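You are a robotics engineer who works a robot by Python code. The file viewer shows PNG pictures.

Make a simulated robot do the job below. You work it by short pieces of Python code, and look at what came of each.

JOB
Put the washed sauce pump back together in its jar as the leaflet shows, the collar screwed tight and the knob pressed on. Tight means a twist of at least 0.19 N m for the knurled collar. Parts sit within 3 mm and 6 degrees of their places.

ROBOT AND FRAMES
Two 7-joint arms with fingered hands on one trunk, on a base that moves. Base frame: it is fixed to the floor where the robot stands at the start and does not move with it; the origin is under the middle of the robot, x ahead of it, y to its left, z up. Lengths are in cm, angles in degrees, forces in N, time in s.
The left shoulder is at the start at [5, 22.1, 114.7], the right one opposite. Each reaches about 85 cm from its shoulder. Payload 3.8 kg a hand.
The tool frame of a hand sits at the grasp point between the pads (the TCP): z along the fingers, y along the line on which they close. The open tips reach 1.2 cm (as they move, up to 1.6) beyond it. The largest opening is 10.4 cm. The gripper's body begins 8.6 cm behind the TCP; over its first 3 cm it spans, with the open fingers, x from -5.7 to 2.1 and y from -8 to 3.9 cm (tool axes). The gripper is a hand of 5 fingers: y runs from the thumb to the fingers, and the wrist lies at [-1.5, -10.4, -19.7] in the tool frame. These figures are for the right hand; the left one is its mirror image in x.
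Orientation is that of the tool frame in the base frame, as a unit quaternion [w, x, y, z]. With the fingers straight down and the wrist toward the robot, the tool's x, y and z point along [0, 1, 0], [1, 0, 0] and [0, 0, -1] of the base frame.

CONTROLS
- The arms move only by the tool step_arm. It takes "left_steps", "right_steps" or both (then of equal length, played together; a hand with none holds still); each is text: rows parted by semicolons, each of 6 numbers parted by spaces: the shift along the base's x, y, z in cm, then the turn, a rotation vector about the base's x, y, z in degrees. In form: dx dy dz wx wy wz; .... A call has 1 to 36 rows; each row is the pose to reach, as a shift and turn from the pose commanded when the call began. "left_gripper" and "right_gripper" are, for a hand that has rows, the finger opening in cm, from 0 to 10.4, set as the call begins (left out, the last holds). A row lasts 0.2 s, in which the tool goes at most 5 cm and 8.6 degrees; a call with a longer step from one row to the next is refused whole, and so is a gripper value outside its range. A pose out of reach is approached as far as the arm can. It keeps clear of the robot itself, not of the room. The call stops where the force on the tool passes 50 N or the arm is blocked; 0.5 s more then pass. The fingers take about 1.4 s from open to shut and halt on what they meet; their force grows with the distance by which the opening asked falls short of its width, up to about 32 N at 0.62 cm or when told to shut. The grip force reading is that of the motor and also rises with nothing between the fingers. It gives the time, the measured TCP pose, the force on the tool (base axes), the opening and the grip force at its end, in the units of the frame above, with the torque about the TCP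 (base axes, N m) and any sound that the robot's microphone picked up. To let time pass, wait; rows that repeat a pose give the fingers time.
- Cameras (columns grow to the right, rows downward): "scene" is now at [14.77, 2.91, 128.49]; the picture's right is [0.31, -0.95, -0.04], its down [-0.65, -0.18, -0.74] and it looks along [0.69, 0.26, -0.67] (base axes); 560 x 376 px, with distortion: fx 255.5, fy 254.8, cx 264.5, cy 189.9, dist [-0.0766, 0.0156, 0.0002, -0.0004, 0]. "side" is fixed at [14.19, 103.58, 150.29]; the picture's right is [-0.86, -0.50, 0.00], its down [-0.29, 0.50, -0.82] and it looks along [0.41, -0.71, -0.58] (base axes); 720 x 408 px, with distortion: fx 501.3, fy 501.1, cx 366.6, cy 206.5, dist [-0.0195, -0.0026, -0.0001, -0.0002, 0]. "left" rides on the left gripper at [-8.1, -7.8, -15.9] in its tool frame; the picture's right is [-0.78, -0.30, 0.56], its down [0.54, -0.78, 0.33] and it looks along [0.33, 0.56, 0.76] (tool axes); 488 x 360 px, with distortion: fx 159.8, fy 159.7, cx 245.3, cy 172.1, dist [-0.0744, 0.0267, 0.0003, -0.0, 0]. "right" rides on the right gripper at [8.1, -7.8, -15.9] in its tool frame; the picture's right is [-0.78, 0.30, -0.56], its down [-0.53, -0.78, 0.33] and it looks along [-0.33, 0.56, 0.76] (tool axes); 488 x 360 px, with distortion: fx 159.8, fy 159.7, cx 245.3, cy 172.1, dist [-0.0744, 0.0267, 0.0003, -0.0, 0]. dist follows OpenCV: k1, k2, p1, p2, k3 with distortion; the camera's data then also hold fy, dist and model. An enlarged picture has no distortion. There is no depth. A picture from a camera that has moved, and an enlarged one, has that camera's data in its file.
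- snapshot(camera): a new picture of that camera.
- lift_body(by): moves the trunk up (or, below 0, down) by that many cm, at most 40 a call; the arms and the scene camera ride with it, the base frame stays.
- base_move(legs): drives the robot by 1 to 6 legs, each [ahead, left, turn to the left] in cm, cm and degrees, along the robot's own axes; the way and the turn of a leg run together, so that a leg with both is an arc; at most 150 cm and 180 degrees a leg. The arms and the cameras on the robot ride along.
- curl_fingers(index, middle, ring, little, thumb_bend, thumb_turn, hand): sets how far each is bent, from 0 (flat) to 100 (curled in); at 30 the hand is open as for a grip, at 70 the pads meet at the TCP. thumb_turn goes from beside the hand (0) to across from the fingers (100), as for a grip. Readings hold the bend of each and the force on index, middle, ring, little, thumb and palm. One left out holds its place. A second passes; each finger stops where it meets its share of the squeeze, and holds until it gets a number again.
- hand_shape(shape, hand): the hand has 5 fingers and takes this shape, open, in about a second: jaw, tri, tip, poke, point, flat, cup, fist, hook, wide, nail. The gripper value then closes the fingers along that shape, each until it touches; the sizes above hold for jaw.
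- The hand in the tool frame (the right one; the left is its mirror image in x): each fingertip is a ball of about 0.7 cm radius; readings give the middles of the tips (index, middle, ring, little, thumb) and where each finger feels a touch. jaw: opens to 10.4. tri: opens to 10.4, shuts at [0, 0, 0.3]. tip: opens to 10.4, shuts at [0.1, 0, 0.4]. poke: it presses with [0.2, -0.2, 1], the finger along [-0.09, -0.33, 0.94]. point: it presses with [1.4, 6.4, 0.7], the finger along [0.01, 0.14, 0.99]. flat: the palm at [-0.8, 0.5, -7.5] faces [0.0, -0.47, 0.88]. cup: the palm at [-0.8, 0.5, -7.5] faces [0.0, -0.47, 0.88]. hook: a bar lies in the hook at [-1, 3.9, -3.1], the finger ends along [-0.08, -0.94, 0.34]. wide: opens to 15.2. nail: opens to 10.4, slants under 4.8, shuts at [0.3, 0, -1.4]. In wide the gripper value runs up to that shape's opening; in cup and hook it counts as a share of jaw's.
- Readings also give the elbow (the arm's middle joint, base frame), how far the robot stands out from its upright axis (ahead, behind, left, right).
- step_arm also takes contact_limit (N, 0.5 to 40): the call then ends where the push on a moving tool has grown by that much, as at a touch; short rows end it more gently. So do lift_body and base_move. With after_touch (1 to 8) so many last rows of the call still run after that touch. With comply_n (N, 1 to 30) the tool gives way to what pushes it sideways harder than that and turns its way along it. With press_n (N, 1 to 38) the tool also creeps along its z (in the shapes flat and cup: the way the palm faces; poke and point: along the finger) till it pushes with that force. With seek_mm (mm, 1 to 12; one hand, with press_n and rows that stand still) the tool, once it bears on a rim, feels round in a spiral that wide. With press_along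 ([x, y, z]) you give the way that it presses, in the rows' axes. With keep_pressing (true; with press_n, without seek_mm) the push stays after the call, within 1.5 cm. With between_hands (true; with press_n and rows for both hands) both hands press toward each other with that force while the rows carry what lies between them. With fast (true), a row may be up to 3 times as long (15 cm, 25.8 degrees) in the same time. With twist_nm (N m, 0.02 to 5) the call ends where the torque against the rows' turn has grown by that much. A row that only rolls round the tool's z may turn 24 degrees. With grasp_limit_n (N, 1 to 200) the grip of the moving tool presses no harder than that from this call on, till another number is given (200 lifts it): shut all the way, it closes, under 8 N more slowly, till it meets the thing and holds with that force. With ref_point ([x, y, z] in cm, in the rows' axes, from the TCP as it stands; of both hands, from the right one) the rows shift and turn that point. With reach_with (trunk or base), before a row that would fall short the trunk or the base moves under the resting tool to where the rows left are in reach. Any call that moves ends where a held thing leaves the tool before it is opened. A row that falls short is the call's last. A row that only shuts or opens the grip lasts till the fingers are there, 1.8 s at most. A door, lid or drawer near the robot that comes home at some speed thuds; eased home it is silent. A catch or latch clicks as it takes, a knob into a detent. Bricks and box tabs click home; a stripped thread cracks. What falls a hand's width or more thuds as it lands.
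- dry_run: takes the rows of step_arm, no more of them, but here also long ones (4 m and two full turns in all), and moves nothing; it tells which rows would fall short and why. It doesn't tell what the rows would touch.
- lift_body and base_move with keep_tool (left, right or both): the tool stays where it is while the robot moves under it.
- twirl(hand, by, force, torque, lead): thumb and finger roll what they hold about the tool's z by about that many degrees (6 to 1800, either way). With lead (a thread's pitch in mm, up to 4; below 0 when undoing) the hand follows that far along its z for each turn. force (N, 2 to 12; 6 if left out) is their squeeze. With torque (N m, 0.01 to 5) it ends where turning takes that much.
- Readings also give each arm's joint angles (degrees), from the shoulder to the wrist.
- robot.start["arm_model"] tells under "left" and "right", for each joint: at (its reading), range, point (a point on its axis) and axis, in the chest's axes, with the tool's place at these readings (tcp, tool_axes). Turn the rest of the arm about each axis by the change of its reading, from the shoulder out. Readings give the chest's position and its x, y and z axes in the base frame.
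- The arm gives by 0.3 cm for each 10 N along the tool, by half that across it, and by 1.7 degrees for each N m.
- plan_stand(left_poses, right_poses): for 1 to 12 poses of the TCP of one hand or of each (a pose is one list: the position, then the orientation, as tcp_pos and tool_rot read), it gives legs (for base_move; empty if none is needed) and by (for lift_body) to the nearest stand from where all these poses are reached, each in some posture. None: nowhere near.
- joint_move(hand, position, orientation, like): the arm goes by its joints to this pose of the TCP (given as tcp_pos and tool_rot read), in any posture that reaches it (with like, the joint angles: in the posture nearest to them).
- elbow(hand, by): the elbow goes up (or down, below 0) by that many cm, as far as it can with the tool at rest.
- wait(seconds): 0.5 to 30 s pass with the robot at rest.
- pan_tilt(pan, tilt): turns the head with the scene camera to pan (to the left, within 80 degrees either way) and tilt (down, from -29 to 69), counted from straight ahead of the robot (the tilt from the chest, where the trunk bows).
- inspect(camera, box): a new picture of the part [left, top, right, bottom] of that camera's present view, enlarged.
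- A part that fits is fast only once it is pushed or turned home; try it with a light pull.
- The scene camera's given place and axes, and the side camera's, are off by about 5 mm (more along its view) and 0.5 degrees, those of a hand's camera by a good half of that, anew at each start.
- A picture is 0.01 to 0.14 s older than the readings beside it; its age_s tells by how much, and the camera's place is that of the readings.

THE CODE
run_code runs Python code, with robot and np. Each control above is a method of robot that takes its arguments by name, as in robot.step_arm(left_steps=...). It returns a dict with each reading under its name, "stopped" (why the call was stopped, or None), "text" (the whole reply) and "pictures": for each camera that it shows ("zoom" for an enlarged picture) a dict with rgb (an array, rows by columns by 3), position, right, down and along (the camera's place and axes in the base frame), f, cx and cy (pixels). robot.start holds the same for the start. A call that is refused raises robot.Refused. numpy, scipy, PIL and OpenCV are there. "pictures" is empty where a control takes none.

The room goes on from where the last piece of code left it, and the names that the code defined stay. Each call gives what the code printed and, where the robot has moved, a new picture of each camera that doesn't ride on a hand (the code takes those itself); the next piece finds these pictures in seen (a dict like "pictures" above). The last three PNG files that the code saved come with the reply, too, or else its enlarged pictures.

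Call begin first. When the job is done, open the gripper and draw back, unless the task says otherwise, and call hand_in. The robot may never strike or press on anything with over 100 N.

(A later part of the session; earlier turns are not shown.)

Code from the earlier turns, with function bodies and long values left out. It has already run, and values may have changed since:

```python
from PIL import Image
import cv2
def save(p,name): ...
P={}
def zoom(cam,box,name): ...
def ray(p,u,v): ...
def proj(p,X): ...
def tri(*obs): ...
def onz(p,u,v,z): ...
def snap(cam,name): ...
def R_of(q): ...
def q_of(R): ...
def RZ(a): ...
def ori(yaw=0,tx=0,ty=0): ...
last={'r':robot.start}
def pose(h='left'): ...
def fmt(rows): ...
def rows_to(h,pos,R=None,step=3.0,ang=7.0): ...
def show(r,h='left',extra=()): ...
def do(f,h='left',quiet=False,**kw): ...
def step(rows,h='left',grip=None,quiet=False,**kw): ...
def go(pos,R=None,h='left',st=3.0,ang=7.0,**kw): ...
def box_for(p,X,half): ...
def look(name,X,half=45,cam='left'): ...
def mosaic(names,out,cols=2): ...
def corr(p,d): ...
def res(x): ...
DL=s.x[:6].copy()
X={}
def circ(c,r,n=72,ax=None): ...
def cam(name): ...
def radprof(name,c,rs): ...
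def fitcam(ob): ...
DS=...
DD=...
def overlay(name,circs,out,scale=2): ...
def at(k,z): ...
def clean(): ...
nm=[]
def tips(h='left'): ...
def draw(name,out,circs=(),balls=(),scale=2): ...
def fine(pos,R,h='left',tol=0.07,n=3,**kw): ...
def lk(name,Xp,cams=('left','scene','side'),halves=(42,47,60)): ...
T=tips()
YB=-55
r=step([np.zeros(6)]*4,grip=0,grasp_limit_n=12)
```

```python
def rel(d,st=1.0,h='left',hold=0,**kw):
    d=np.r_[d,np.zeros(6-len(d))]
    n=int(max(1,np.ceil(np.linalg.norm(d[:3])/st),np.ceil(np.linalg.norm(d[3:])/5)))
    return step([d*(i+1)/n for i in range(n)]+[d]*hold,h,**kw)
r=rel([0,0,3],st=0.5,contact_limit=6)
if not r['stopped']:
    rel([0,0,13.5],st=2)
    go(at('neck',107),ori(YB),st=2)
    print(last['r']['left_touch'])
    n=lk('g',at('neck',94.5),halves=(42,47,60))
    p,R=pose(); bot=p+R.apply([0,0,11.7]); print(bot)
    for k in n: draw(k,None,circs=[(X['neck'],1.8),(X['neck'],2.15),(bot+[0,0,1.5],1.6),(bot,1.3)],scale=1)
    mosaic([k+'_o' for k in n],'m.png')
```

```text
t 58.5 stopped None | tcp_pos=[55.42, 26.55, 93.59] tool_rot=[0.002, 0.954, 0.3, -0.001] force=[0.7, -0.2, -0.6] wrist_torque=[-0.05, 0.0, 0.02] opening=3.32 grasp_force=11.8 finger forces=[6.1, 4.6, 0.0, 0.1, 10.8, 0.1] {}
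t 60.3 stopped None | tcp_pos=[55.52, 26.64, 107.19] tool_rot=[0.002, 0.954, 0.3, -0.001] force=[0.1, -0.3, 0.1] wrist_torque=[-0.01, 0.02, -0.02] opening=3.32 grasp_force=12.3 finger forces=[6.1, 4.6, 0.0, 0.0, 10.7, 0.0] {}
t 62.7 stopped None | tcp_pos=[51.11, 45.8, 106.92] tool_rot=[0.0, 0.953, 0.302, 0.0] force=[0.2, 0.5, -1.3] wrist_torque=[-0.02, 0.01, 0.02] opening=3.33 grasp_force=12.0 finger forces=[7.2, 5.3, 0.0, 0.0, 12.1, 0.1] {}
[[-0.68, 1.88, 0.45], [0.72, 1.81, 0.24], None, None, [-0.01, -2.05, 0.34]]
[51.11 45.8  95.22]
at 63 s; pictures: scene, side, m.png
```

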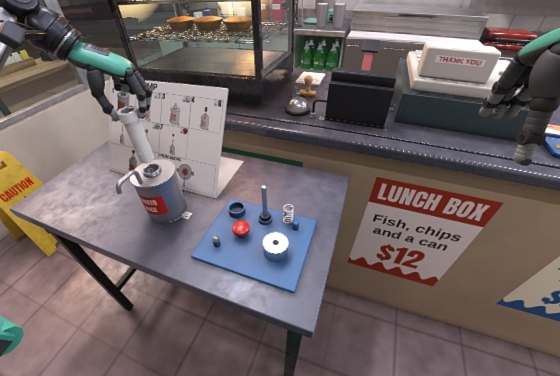

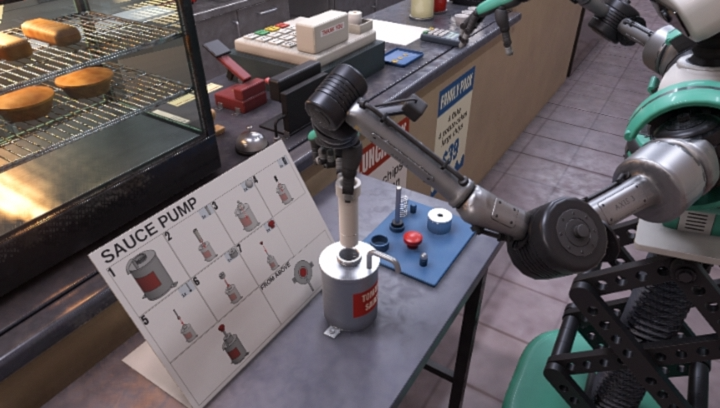

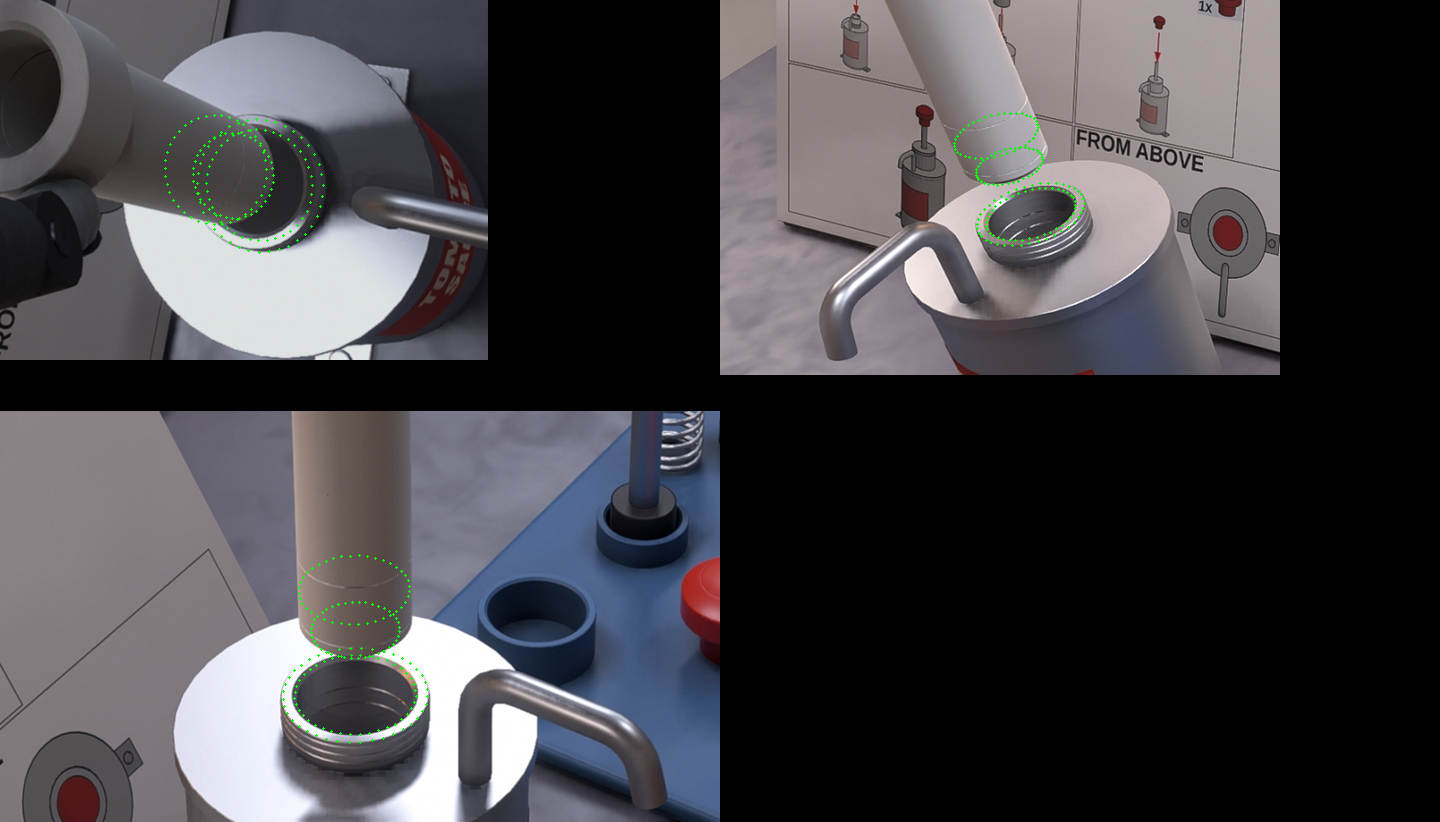

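```python
r=rel([0.05,0,-4],st=0.4,contact_limit=3)
if not r['stopped']:
    r=rel([0,0,-8],st=0.5,contact_limit=3)
if not r['stopped']:
    r=rel([0,0,-1.8],st=0.12,contact_limit=3)
print(r['left_touch'])
mosaic(lk('g',at('neck',94)),'m.png')
```

```text
t 65.3 stopped None | tcp_pos=[51.23, 45.71, 102.96] tool_rot=[-0.001, 0.953, 0.303, -0.001] force=[0.2, 0.8, -0.7] wrist_torque=[0.01, 0.02, 0.0] opening=3.33 grasp_force=11.5 finger forces=[6.7, 5.2, 0.0, 0.0, 10.9, 0.0] {}
t 69.0 stopped None | tcp_pos=[51.18, 45.61, 94.88] tool_rot=[-0.001, 0.953, 0.303, 0.0] force=[0.3, -0.8, -0.7] wrist_torque=[-0.02, 0.0, 0.0] opening=3.32 grasp_force=12.0 finger forces=[6.6, 5.5, 0.0, 0.1, 11.4, 0.0] {}
t 72.0 stopped stopped in row 12 (left hand): the force on the tool changed by as much as was asked; the commanded pose now lies on the row's line, as far along as the tool got | tcp_pos=[51.22, 45.67, 94.03] tool_rot=[-0.001, 0.953, 0.303, 0.0] force=[-0.3, 0.1, 1.0] wrist_torque=[-0.03, 0.0, 0.0] opening=3.32 grasp_force=12.1 finger forces=[6.8, 5.7, 0.0, 0.1, 11.6, 0.0] {}
[[-0.67, 1.88, 0.45], [0.71, 1.78, 0.36], None, None, [0.05, -2.02, 0.37]]
at 72 s; pictures: scene, side, m.png
```

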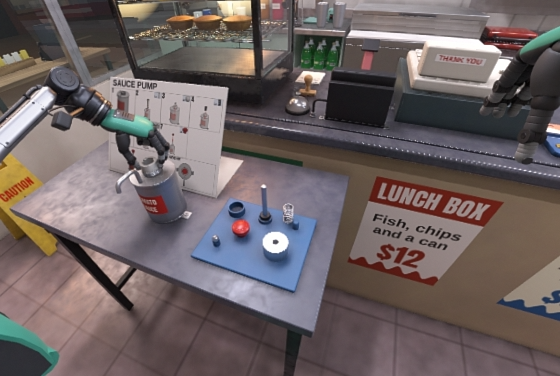

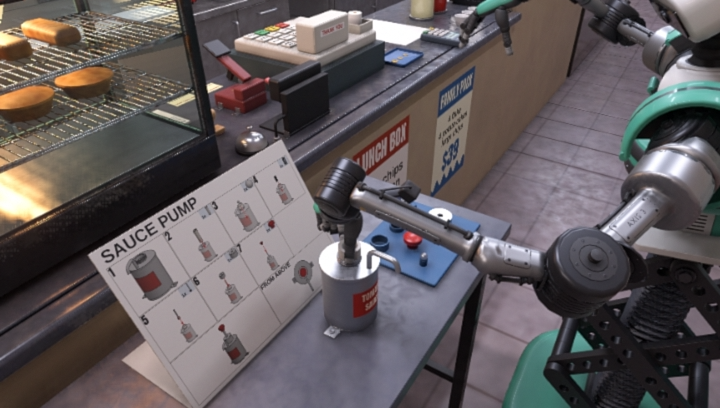

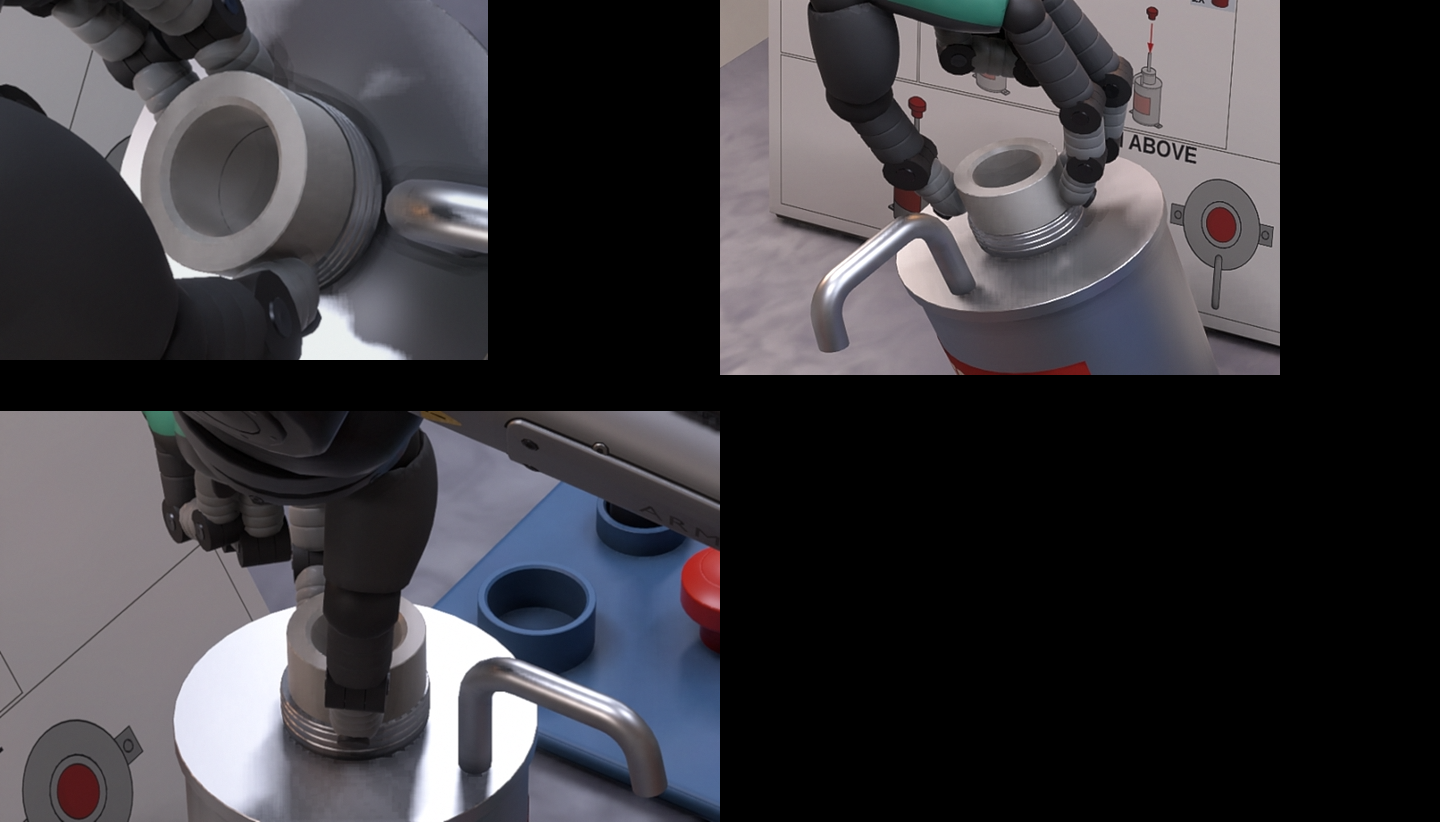

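```python
step([np.zeros(6)]*3,grip=5.8)
rel([0,0,6],st=1.0)
n=lk('b1',at('neck',94))
for k in n: draw(k,None,circs=[(at('neck',94.7),2.02),(at('neck',94.7),1.32)],scale=1)
mosaic([k+'_o' for k in n],'m.png')
```

```text
t 73.8 stopped None | tcp_pos=[51.23, 45.67, 93.99] tool_rot=[-0.001, 0.953, 0.303, 0.0] force=[0.2, 0.7, 0.3] wrist_torque=[0.0, 0.0, 0.0] opening=5.82 grasp_force=0.1 finger forces=[0.1, 0.0, 0.1, 0.1, 0.0, 0.1] {}
t 75.4 stopped None | tcp_pos=[51.1, 45.78, 99.89] tool_rot=[-0.001, 0.953, 0.303, 0.0] force=[-0.1, 0.4, 0.1] wrist_torque=[0.01, 0.01, 0.0] opening=5.82 grasp_force=0.0 finger forces=[0.1, 0.1, 0.0, 0.0, 0.0, 0.0] {}
at 75 s; pictures: scene, side, m.png
```

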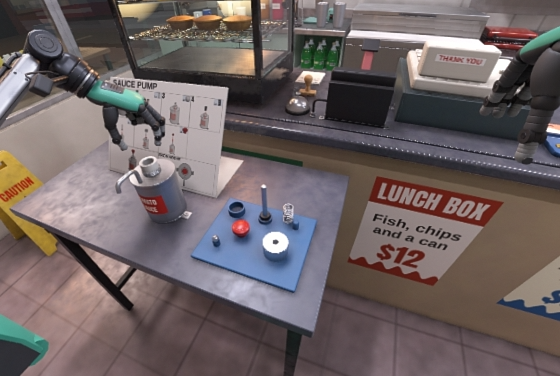

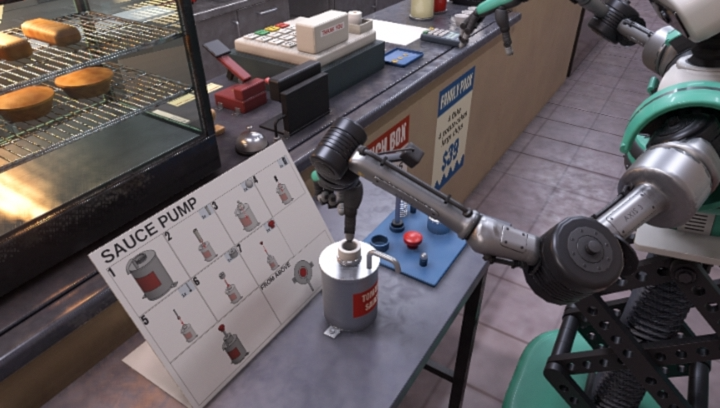

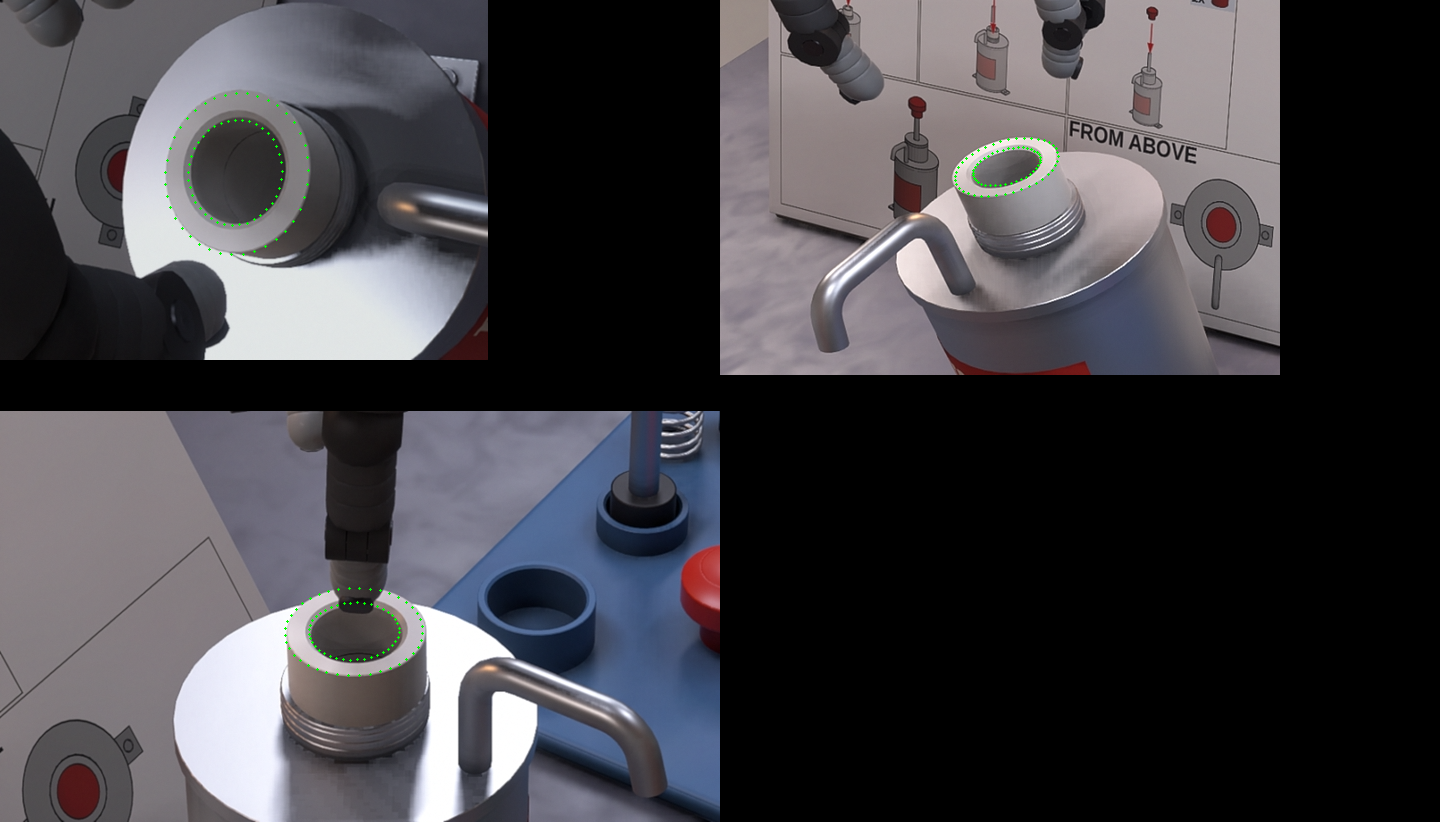

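```python
do('hand_shape',quiet=True,shape='tip',hand='left')
go((47,30,101),ori(-45),grip=3)
go(at('collar',96),ori(-45))
r=go(at('collar',85.2),ori(-45),st=1.5,grip=1.5,contact_limit=4)
print(r['left_fingertips'])
r=rel([0,0,-2.4],st=0.1,contact_limit=2.0)
print(r['left_fingertips'],r.get('left_touch'))
r=rel([0,0,-0.1],st=0.1,hold=3)
print(r['left_fingertips'],r.get('left_touch'),r['left_mean force'])
mosaic(lk('g',at('collar',83)),'m.png')
```

```text
t 78.3 stopped None | tcp_pos=[47.04, 29.97, 101.15] tool_rot=[0.0, 0.924, 0.381, 0.003] force=[0.3, -0.5, -0.1] wrist_torque=[0.03, -0.03, -0.03] opening=3.45 grasp_force=4.9 finger forces=[0.0, 0.0, 0.1, 0.1, 0.0, 0.1] {}
t 80.0 stopped None | tcp_pos=[46.96, 13.29, 95.94] tool_rot=[-0.002, 0.923, 0.385, 0.002] force=[0.6, -0.6, -0.1] wrist_torque=[0.02, 0.03, 0.0] opening=3.02 grasp_force=0.0 finger forces=[0.1, 0.1, 0.1, 0.1, 0.0, 0.0] {}
t 84.8 stopped None | tcp_pos=[46.71, 13.22, 85.22] tool_rot=[-0.001, 0.925, 0.381, -0.003] force=[-0.3, -0.3, -0.4] wrist_torque=[-0.01, 0.02, -0.01] opening=1.48 grasp_force=0.0 finger forces=[0.1, 0.0, 0.0, 0.0, 0.0, 0.1] {}
[[-0.12, 1.45, 0.44], [0.99, -0.39, -4.67], [2.48, -0.66, -5.53], [3.75, -0.88, -6.21], [0.02, -1.46, 0.28]]
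t 89.4 stopped stopped in row 20 (left hand): the force on the tool changed by as much as was asked; the commanded pose now lies on the row's line, as far along as the tool got | tcp_pos=[46.63, 13.44, 83.46] tool_rot=[-0.001, 0.924, 0.382, -0.003] force=[-0.4, 0.4, -0.1] wrist_torque=[-0.01, -0.02, 0.01] opening=1.22 grasp_force=0.1 finger forces=[0.3, 0.0, 0.0, 0.0, 0.0, 0.0] {}
[[0.06, 1.57, 0.4], [0.99, -0.39, -4.67], [2.48, -0.66, -5.53], [3.75, -0.88, -6.21], [0.02, -1.46, 0.28]] [[0.52, 1.92, 0.87], None, None, None, None]
t 90.2 stopped None | tcp_pos=[46.63, 13.37, 83.25] tool_rot=[-0.001, 0.925, 0.381, -0.003] force=[-0.6, -0.1, 1.4] wrist_torque=[0.01, -0.01, -0.02] opening=1.43 grasp_force=0.0 finger forces=[1.1, 0.1, 0.0, 0.1, 0.0, 0.1] {}
[[0.09, 1.38, 0.33], [0.99, -0.39, -4.67], [2.48, -0.66, -5.53], [3.75, -0.88, -6.21], [0.02, -1.46, 0.28]] [[0.5, 1.96, 0.69], None, None, None, None] [-0.18, 0.34, 1.25]
at 90 s; pictures: scene, side, m.png
```

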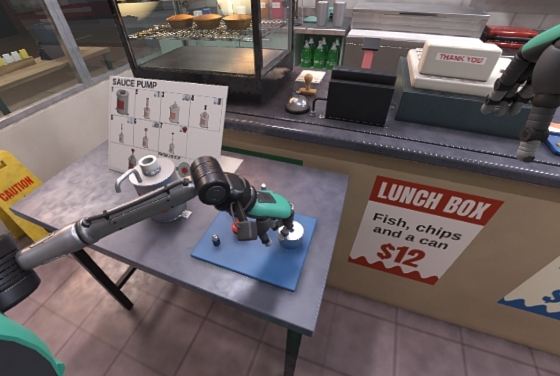

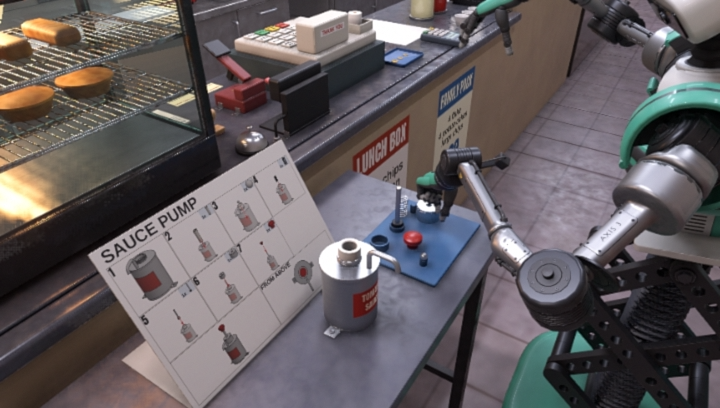

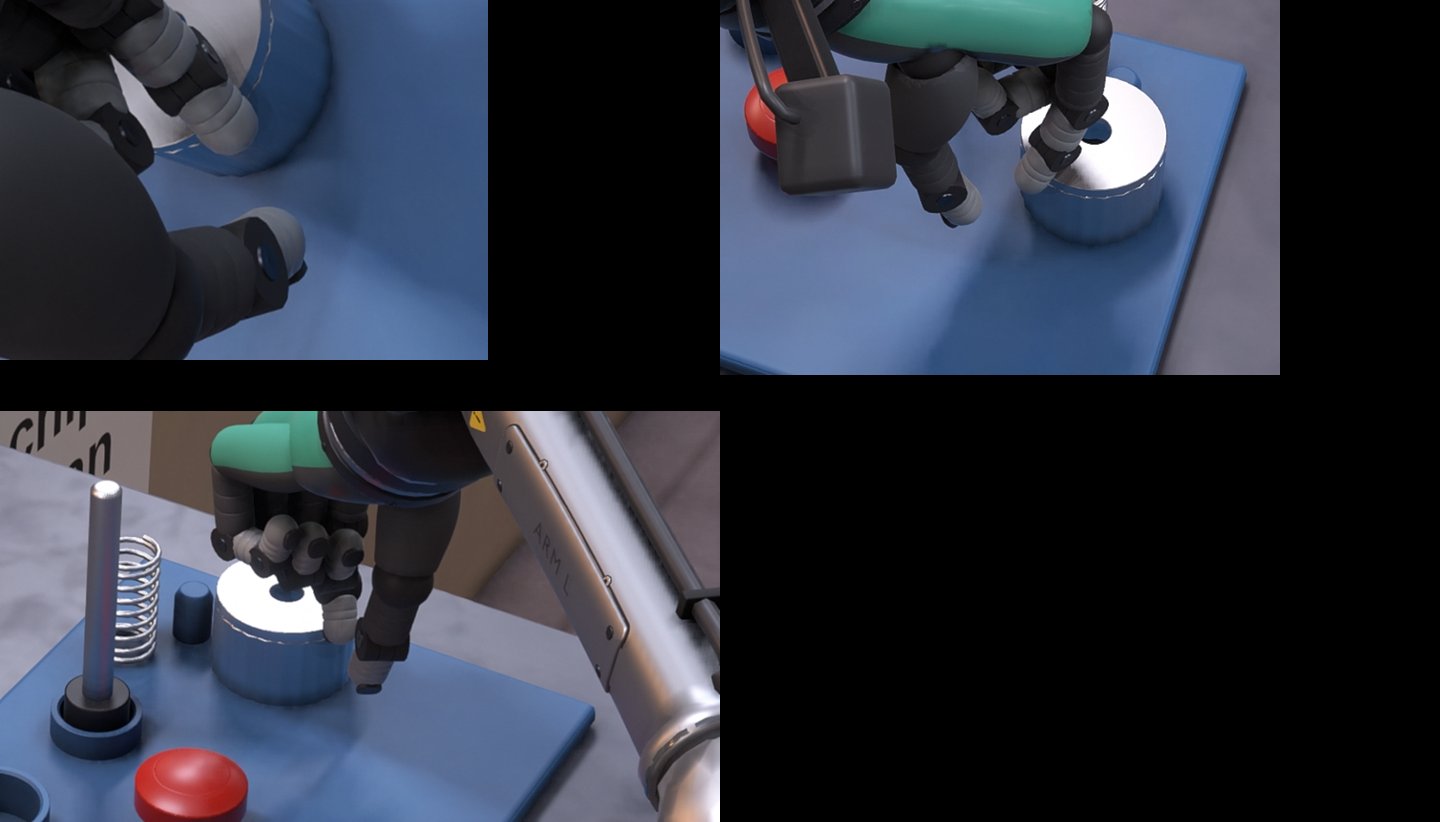

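```python
print(last['r']['text'][:900])
rel([0,0,2],st=0.4)
n=lk('k1',(49.5,11,82))
rel([0,0,11],st=2)
go((46,22,98),ori(-30))
look('k2',(52,16,82),70); 
zoom('scene',[205,165,325,285],'k2s'); P['k2s']['d']=DS
mosaic(n+['k2','k2s'],'m.png'); clean()
```

```text
time: 90.2
left_tcp_pos: [46.63, 13.37, 83.25]
left_tool_rot: [-0.001, 0.925, 0.381, -0.003]
left_force: [-0.6, -0.1, 1.4]
left_mean force: [-0.18, 0.34, 1.25]
left_wrist_torque: [0.01, -0.01, -0.02]
left_opening: 1.43
left_grasp_force: 0.0
left_shape: tip
left_bend: [64.0, 93.0, 95.0, 96.0, 65.0, 100.0]
left_finger forces: [1.1, 0.1, 0.0, 0.1, 0.0, 0.1]
left_fingertips: [[0.09, 1.38, 0.33], [0.99, -0.39, -4.67], [2.48, -0.66, -5.53], [3.75, -0.88, -6.21], [0.02, -1.46, 0.28]]
left_touch: [[0.5, 1.96, 0.69], -, -, -, -]
left_joint angles: [40.1, 54.0, -43.9, 117.8, 58.8, -61.7, 3.4]
left_elbow: [16.99, 44.52, 99.55]
right_tcp_pos: [50.13, -16.03, 113.03]
right_tool_rot: [0.0, 0.707, 0.707, 0.0]
right_force: [1.2, 0.1, 0.4]
right_mean force: [-0.02, -0.26, 0.11]
right_wrist_torque: [0.0, -0.01, 0.03]
right_opening: 10.37
right_grasp_force: 0.0
right_shape: jaw
right_bend: [30.0, 30.0, 30.
t 91.5 stopped None | tcp_pos=[46.64, 13.29, 85.39] tool_rot=[-0.001, 0.924, 0.382, -0.003] force=[-0.6, 0.0, 0.8] wrist_torque=[0.0, 0.0, -0.02] opening=1.43 grasp_force=0.1 finger forces=[0.1, 0.0, 0.1, 0.0, 0.0, 0.0] {}
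t 93.1 stopped None | tcp_pos=[46.65, 13.42, 96.41] tool_rot=[-0.001, 0.924, 0.382, -0.003] force=[-0.1, 0.0, -0.7] wrist_torque=[0.0, -0.01, -0.03] opening=1.44 grasp_force=0.1 finger forces=[0.0, 0.1, 0.1, 0.1, 0.1, 0.1] {}
t 94.2 stopped None | tcp_pos=[46.11, 21.93, 98.01] tool_rot=[0.003, 0.866, 0.501, -0.002] force=[0.0, 0.0, 0.2] wrist_torque=[0.01, -0.02, -0.01] opening=1.44 grasp_force=0.0 finger forces=[0.1, 0.0, 0.0, 0.0, 0.1, 0.1] {}
at 94 s; pictures: scene, side, m.png
```

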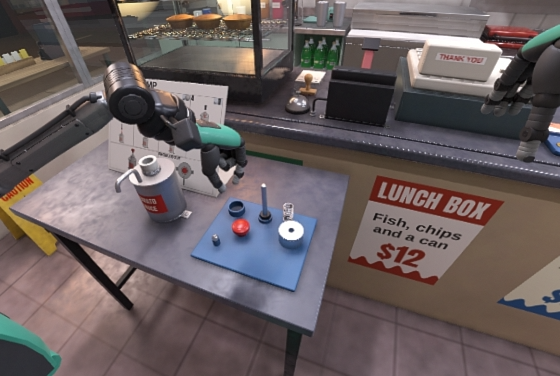

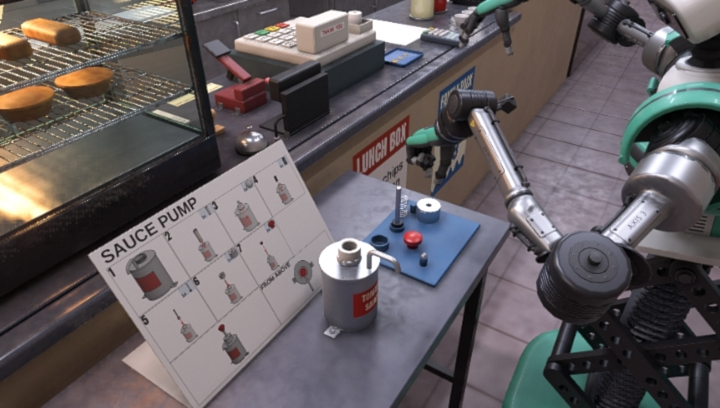

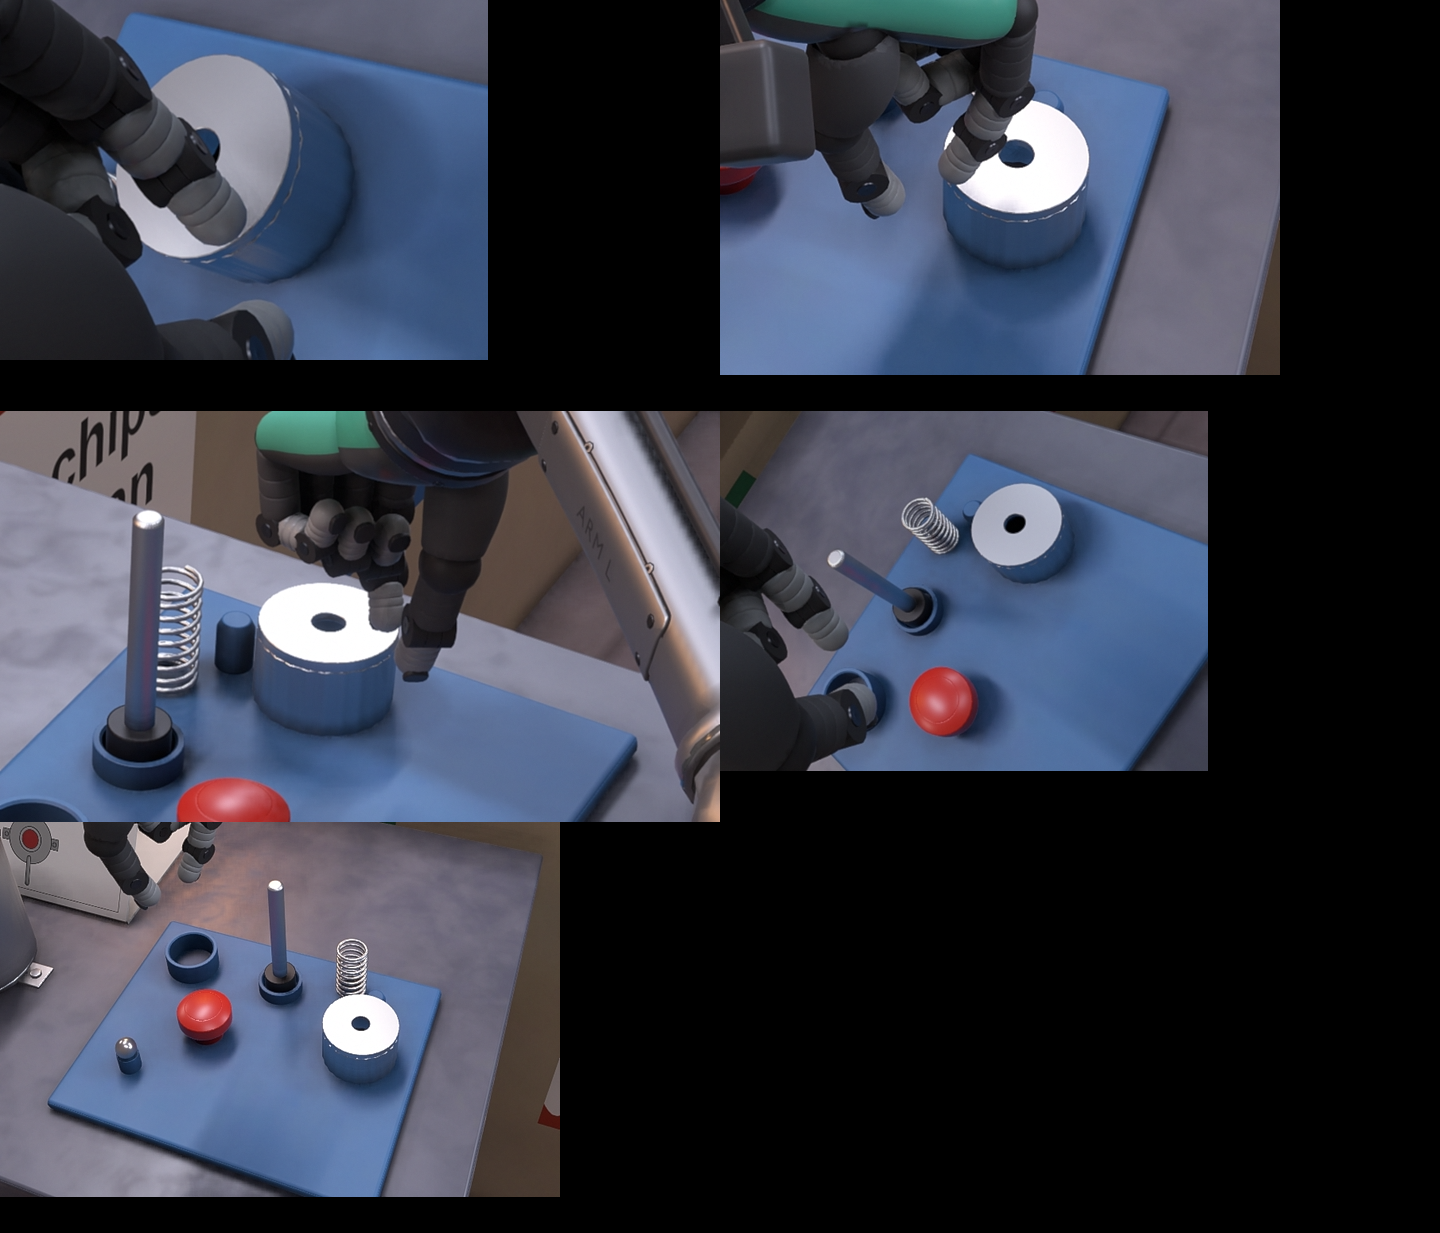

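```python
c,e=tri((cam('k2'),295,112.5),(cam('k2s'),361,201),(cam('k1_scene'),297,153),(cam('k1_side'),328,211)); print(c,e); X['collar']=c
print('spring',tri((cam('k2'),198,103),(cam('k2s'),352,126)))
YB=-50
go(at('ball',92),ori(YB),grip=3.2)
go(at('ball',84.5),ori(YB),st=1.5,contact_limit=3)
fine(at('ball',84.5),ori(YB))
T=tips(); print(T.round(2),last['r']['left_fingertips'])
n=lk('g',at('ball',82.5))
for k in n: draw(k,None,balls=[(T[0],0.7),(T[4],0.7),(X['ball'],0.8)],scale=2)
for k,f in zip(n,'abc'): Image.fromarray(P[k+'_o']['rgb']).save(f+'.png')
```

```text
[50.77 10.81 82.58] [0.08, 0.02, 0.04, 0.03]
spring (array([56.45, 13.07, 84.13]), [0.01, 0.01])
t 95.3 stopped None | tcp_pos=[44.37, 27.15, 91.88] tool_rot=[0.003, 0.941, 0.339, 0.003] force=[-0.1, 0.5, -0.3] wrist_torque=[0.0, -0.02, -0.02] opening=3.01 grasp_force=0.1 finger forces=[0.0, 0.0, 0.0, 0.0, 0.0, 0.0] {}
t 98.7 stopped None | tcp_pos=[44.44, 26.96, 84.51] tool_rot=[-0.001, 0.939, 0.344, -0.003] force=[0.6, 0.5, -0.6] wrist_torque=[0.0, 0.01, 0.0] opening=3.05 grasp_force=0.0 finger forces=[0.0, 0.0, 0.0, 0.0, 0.0, 0.0] {}
t 100.1 stopped None | tcp_pos=[44.48, 27.11, 84.57] tool_rot=[0.003, 0.939, 0.344, -0.003] force=[-0.3, -0.9, -0.2] wrist_torque=[0.01, 0.0, -0.01] opening=3.05 grasp_force=0.1 finger forces=[0.0, 0.0, 0.0, 0.0, 0.0, 0.1] {}
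[[45.87 25.39 84.18]
 [45.   28.08 89.23]
 [45.97 29.26 90.08]
 [46.8  30.25 90.75]
 [42.89 28.85 84.24]] [[-0.05, 2.21, 0.4], [0.99, -0.39, -4.67], [2.48, -0.66, -5.53], [3.75, -0.88, -6.21], [-0.09, -2.36, 0.32]]
at 100 s; pictures: scene, side, a.png, b.png, c.png
```

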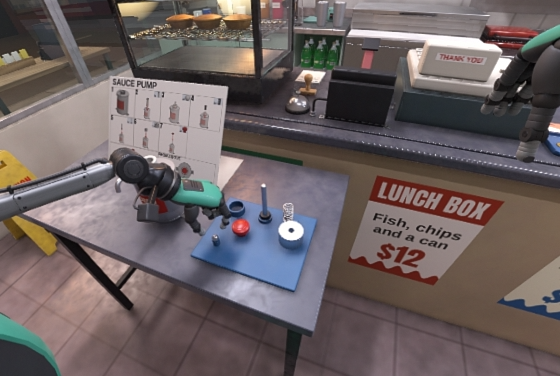

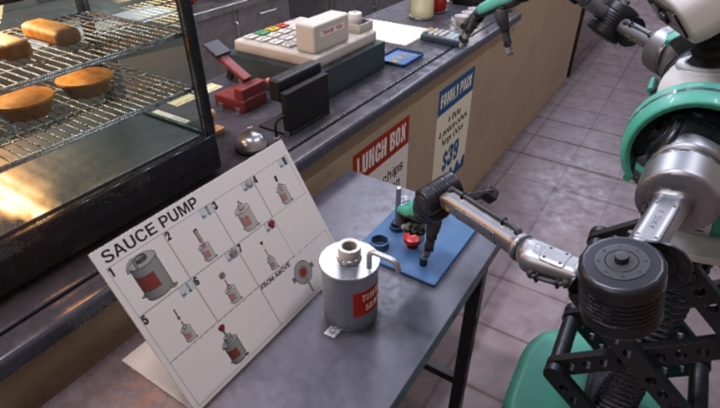

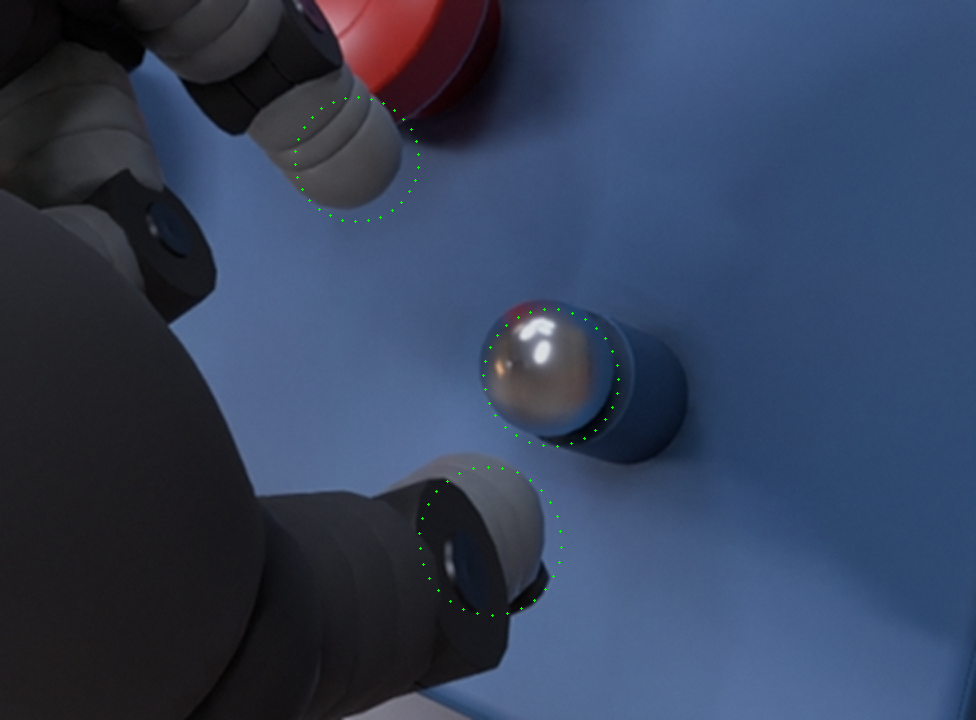

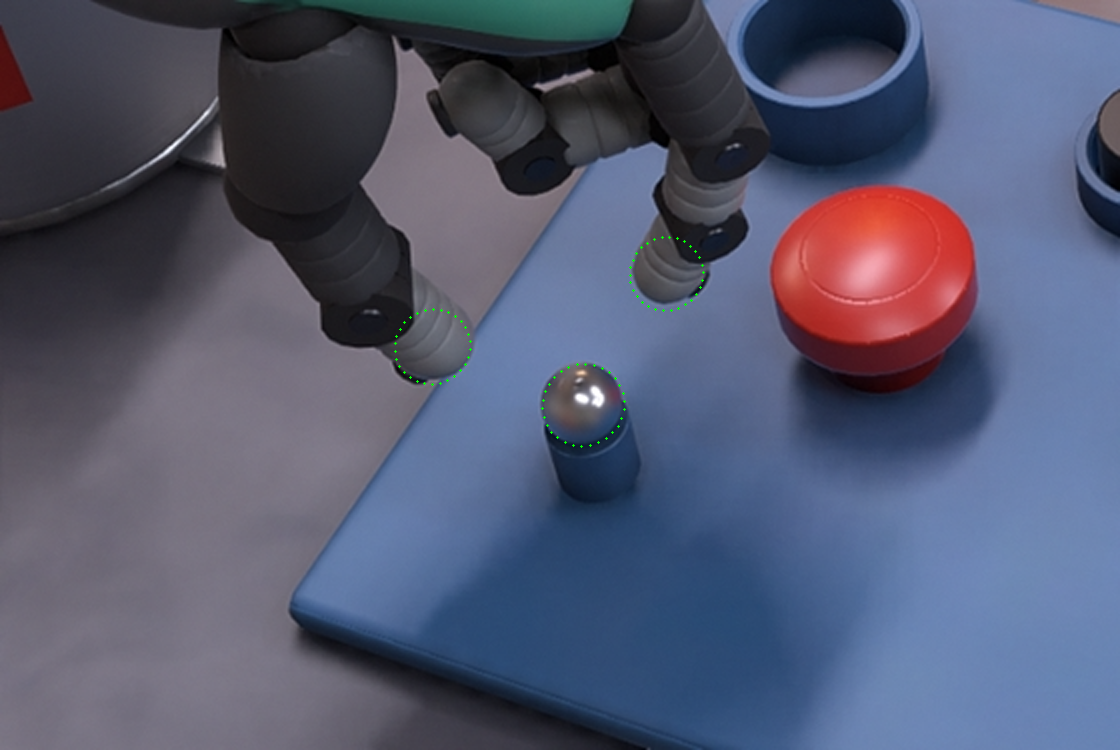

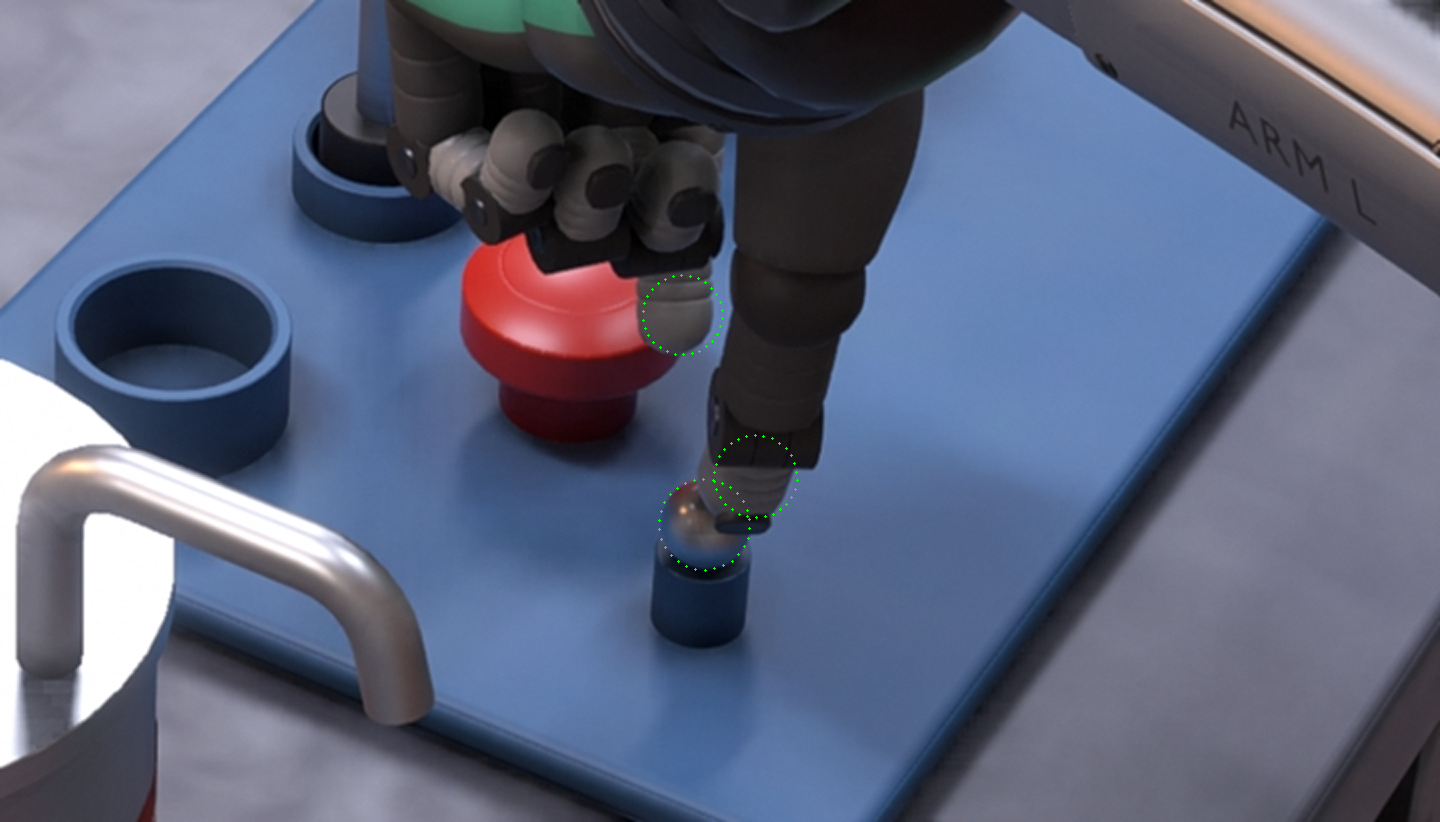

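```python
go(at('ball',81.45),ori(YB),st=0.4,contact_limit=3)
fine(at('ball',81.45),ori(YB),tol=0.1,n=2)
step([np.zeros(6)]*3,grip=2.4)
T=tips(); print(T.round(2),last['r']['left_fingertips'])
n=lk('g',at('ball',81.5))
for k in n: draw(k,None,balls=[(T[0],0.7),(T[4],0.7),(X['ball'],0.8)],scale=1)
mosaic([k+'_o' for k in n],'m.png')
```

```text
t 102.1 stopped None | tcp_pos=[44.46, 26.98, 81.47] tool_rot=[-0.002, 0.939, 0.344, 0.002] force=[-0.1, 0.1, 1.4] wrist_torque=[0.02, -0.01, 0.02] opening=3.05 grasp_force=0.1 finger forces=[0.0, 0.1, 0.0, 0.0, 0.0, 0.1] {}
t 103.4 stopped None | tcp_pos=[44.55, 27.1, 81.49] tool_rot=[-0.003, 0.939, 0.345, 0.002] force=[0.0, 0.4, -0.1] wrist_torque=[0.0, -0.03, -0.03] opening=3.05 grasp_force=0.0 finger forces=[0.1, 0.1, 0.1, 0.0, 0.0, 0.0] {}
t 104.6 stopped None | tcp_pos=[44.56, 27.09, 81.49] tool_rot=[-0.003, 0.939, 0.345, 0.002] force=[0.2, 0.5, 0.1] wrist_torque=[0.01, -0.03, 0.01] opening=2.27 grasp_force=0.1 finger forces=[0.0, 0.1, 0.1, 0.0, 0.0, 0.0] {}
[[45.77 25.61 81.09]
 [44.98 27.96 86.31]
 [45.98 29.23 87.17]
 [46.75 29.97 87.65]
 [43.23 28.58 81.27]] [[-0.04, 1.91, 0.39], [0.91, -0.41, -4.81], [2.5, -0.73, -5.66], [3.57, -0.8, -6.14], [-0.05, -2.0, 0.23]]
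at 105 s; pictures: scene, side, m.png
```

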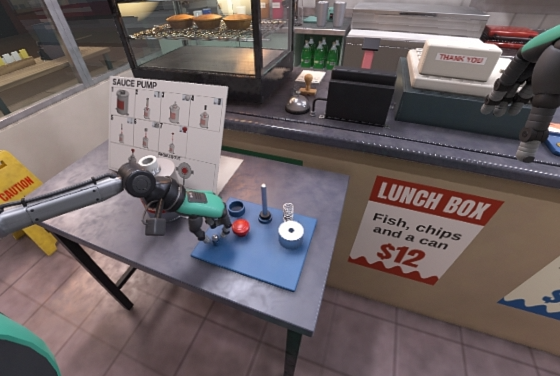

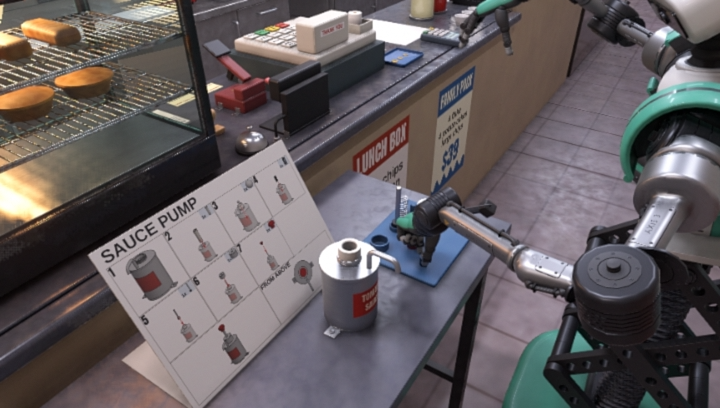

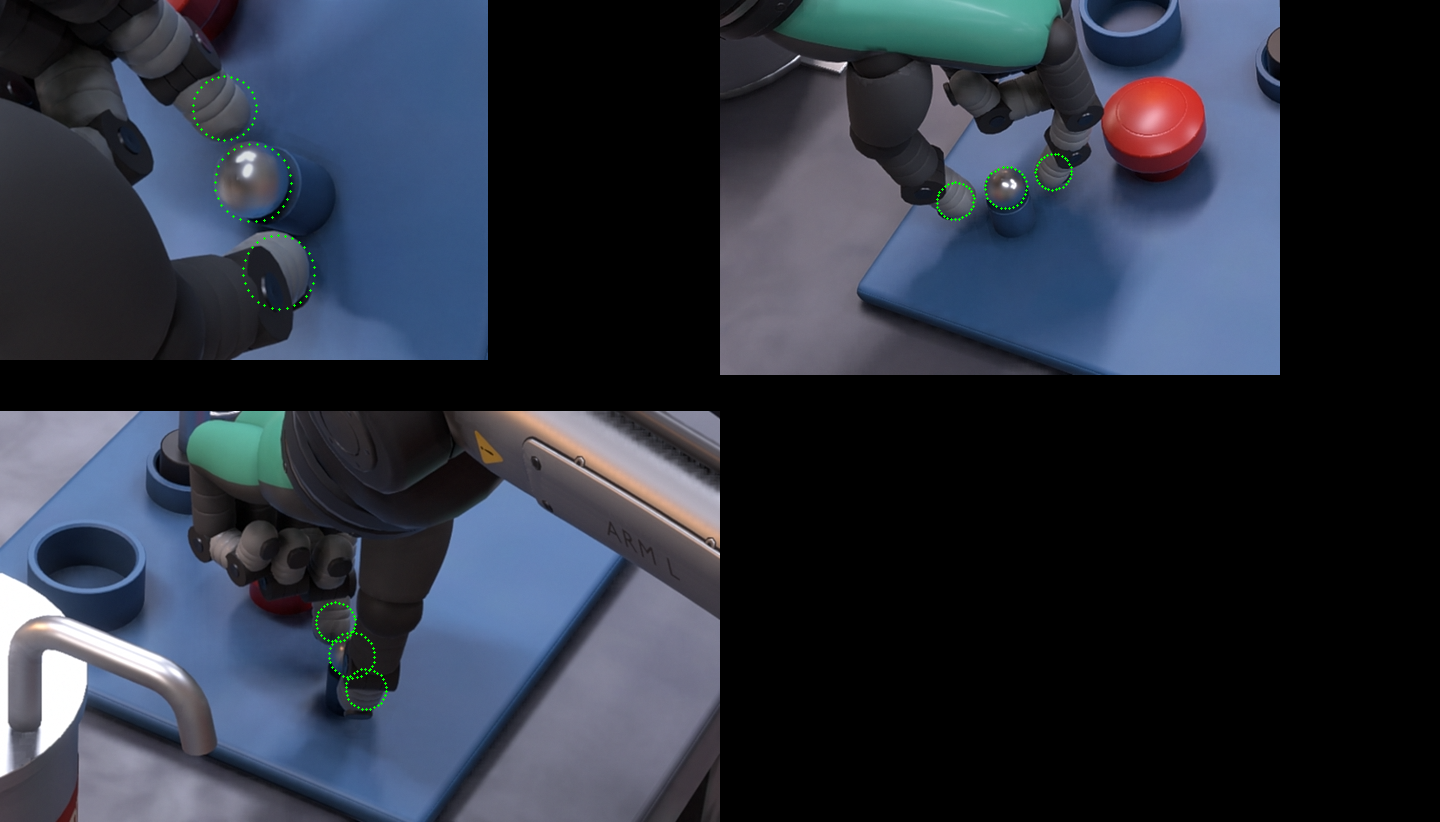

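```python
rel([-0.11,-0.09,-0.08],hold=2)
n0=lk('g0',at('ball',81.5),cams=('left',))
r=step([np.zeros(6)]*8,grip=0,grasp_limit_n=4)
print(r['left_fingertips'],r.get('left_touch'))
n=lk('g',at('ball',81.5))
mosaic(n0+n,'m.png')
```

```text
t 105.3 stopped None | tcp_pos=[44.52, 27.03, 81.38] tool_rot=[-0.002, 0.939, 0.345, 0.002] force=[-0.3, 0.0, -0.2] wrist_torque=[0.02, -0.01, 0.02] opening=2.28 grasp_force=0.2 finger forces=[0.0, 0.0, 0.1, 0.0, 0.0, 0.0] {}
t 107.5 stopped None | tcp_pos=[44.54, 27.03, 81.4] tool_rot=[-0.002, 0.939, 0.345, 0.002] force=[0.5, -1.2, -0.4] wrist_torque=[-0.04, -0.03, -0.01] opening=1.08 grasp_force=3.9 finger forces=[4.7, 0.0, 0.0, 0.0, 3.5, 0.0] {}
[[-0.11, 1.16, 0.33], [0.73, -0.32, -5.54], [2.5, -0.6, -6.12], [3.56, -0.65, -6.83], [-0.05, -1.43, 0.25]] [[-0.17, 0.76, 0.34], None, None, None, [-0.12, -0.78, 0.17]]
at 108 s; pictures: scene, side, m.png
```

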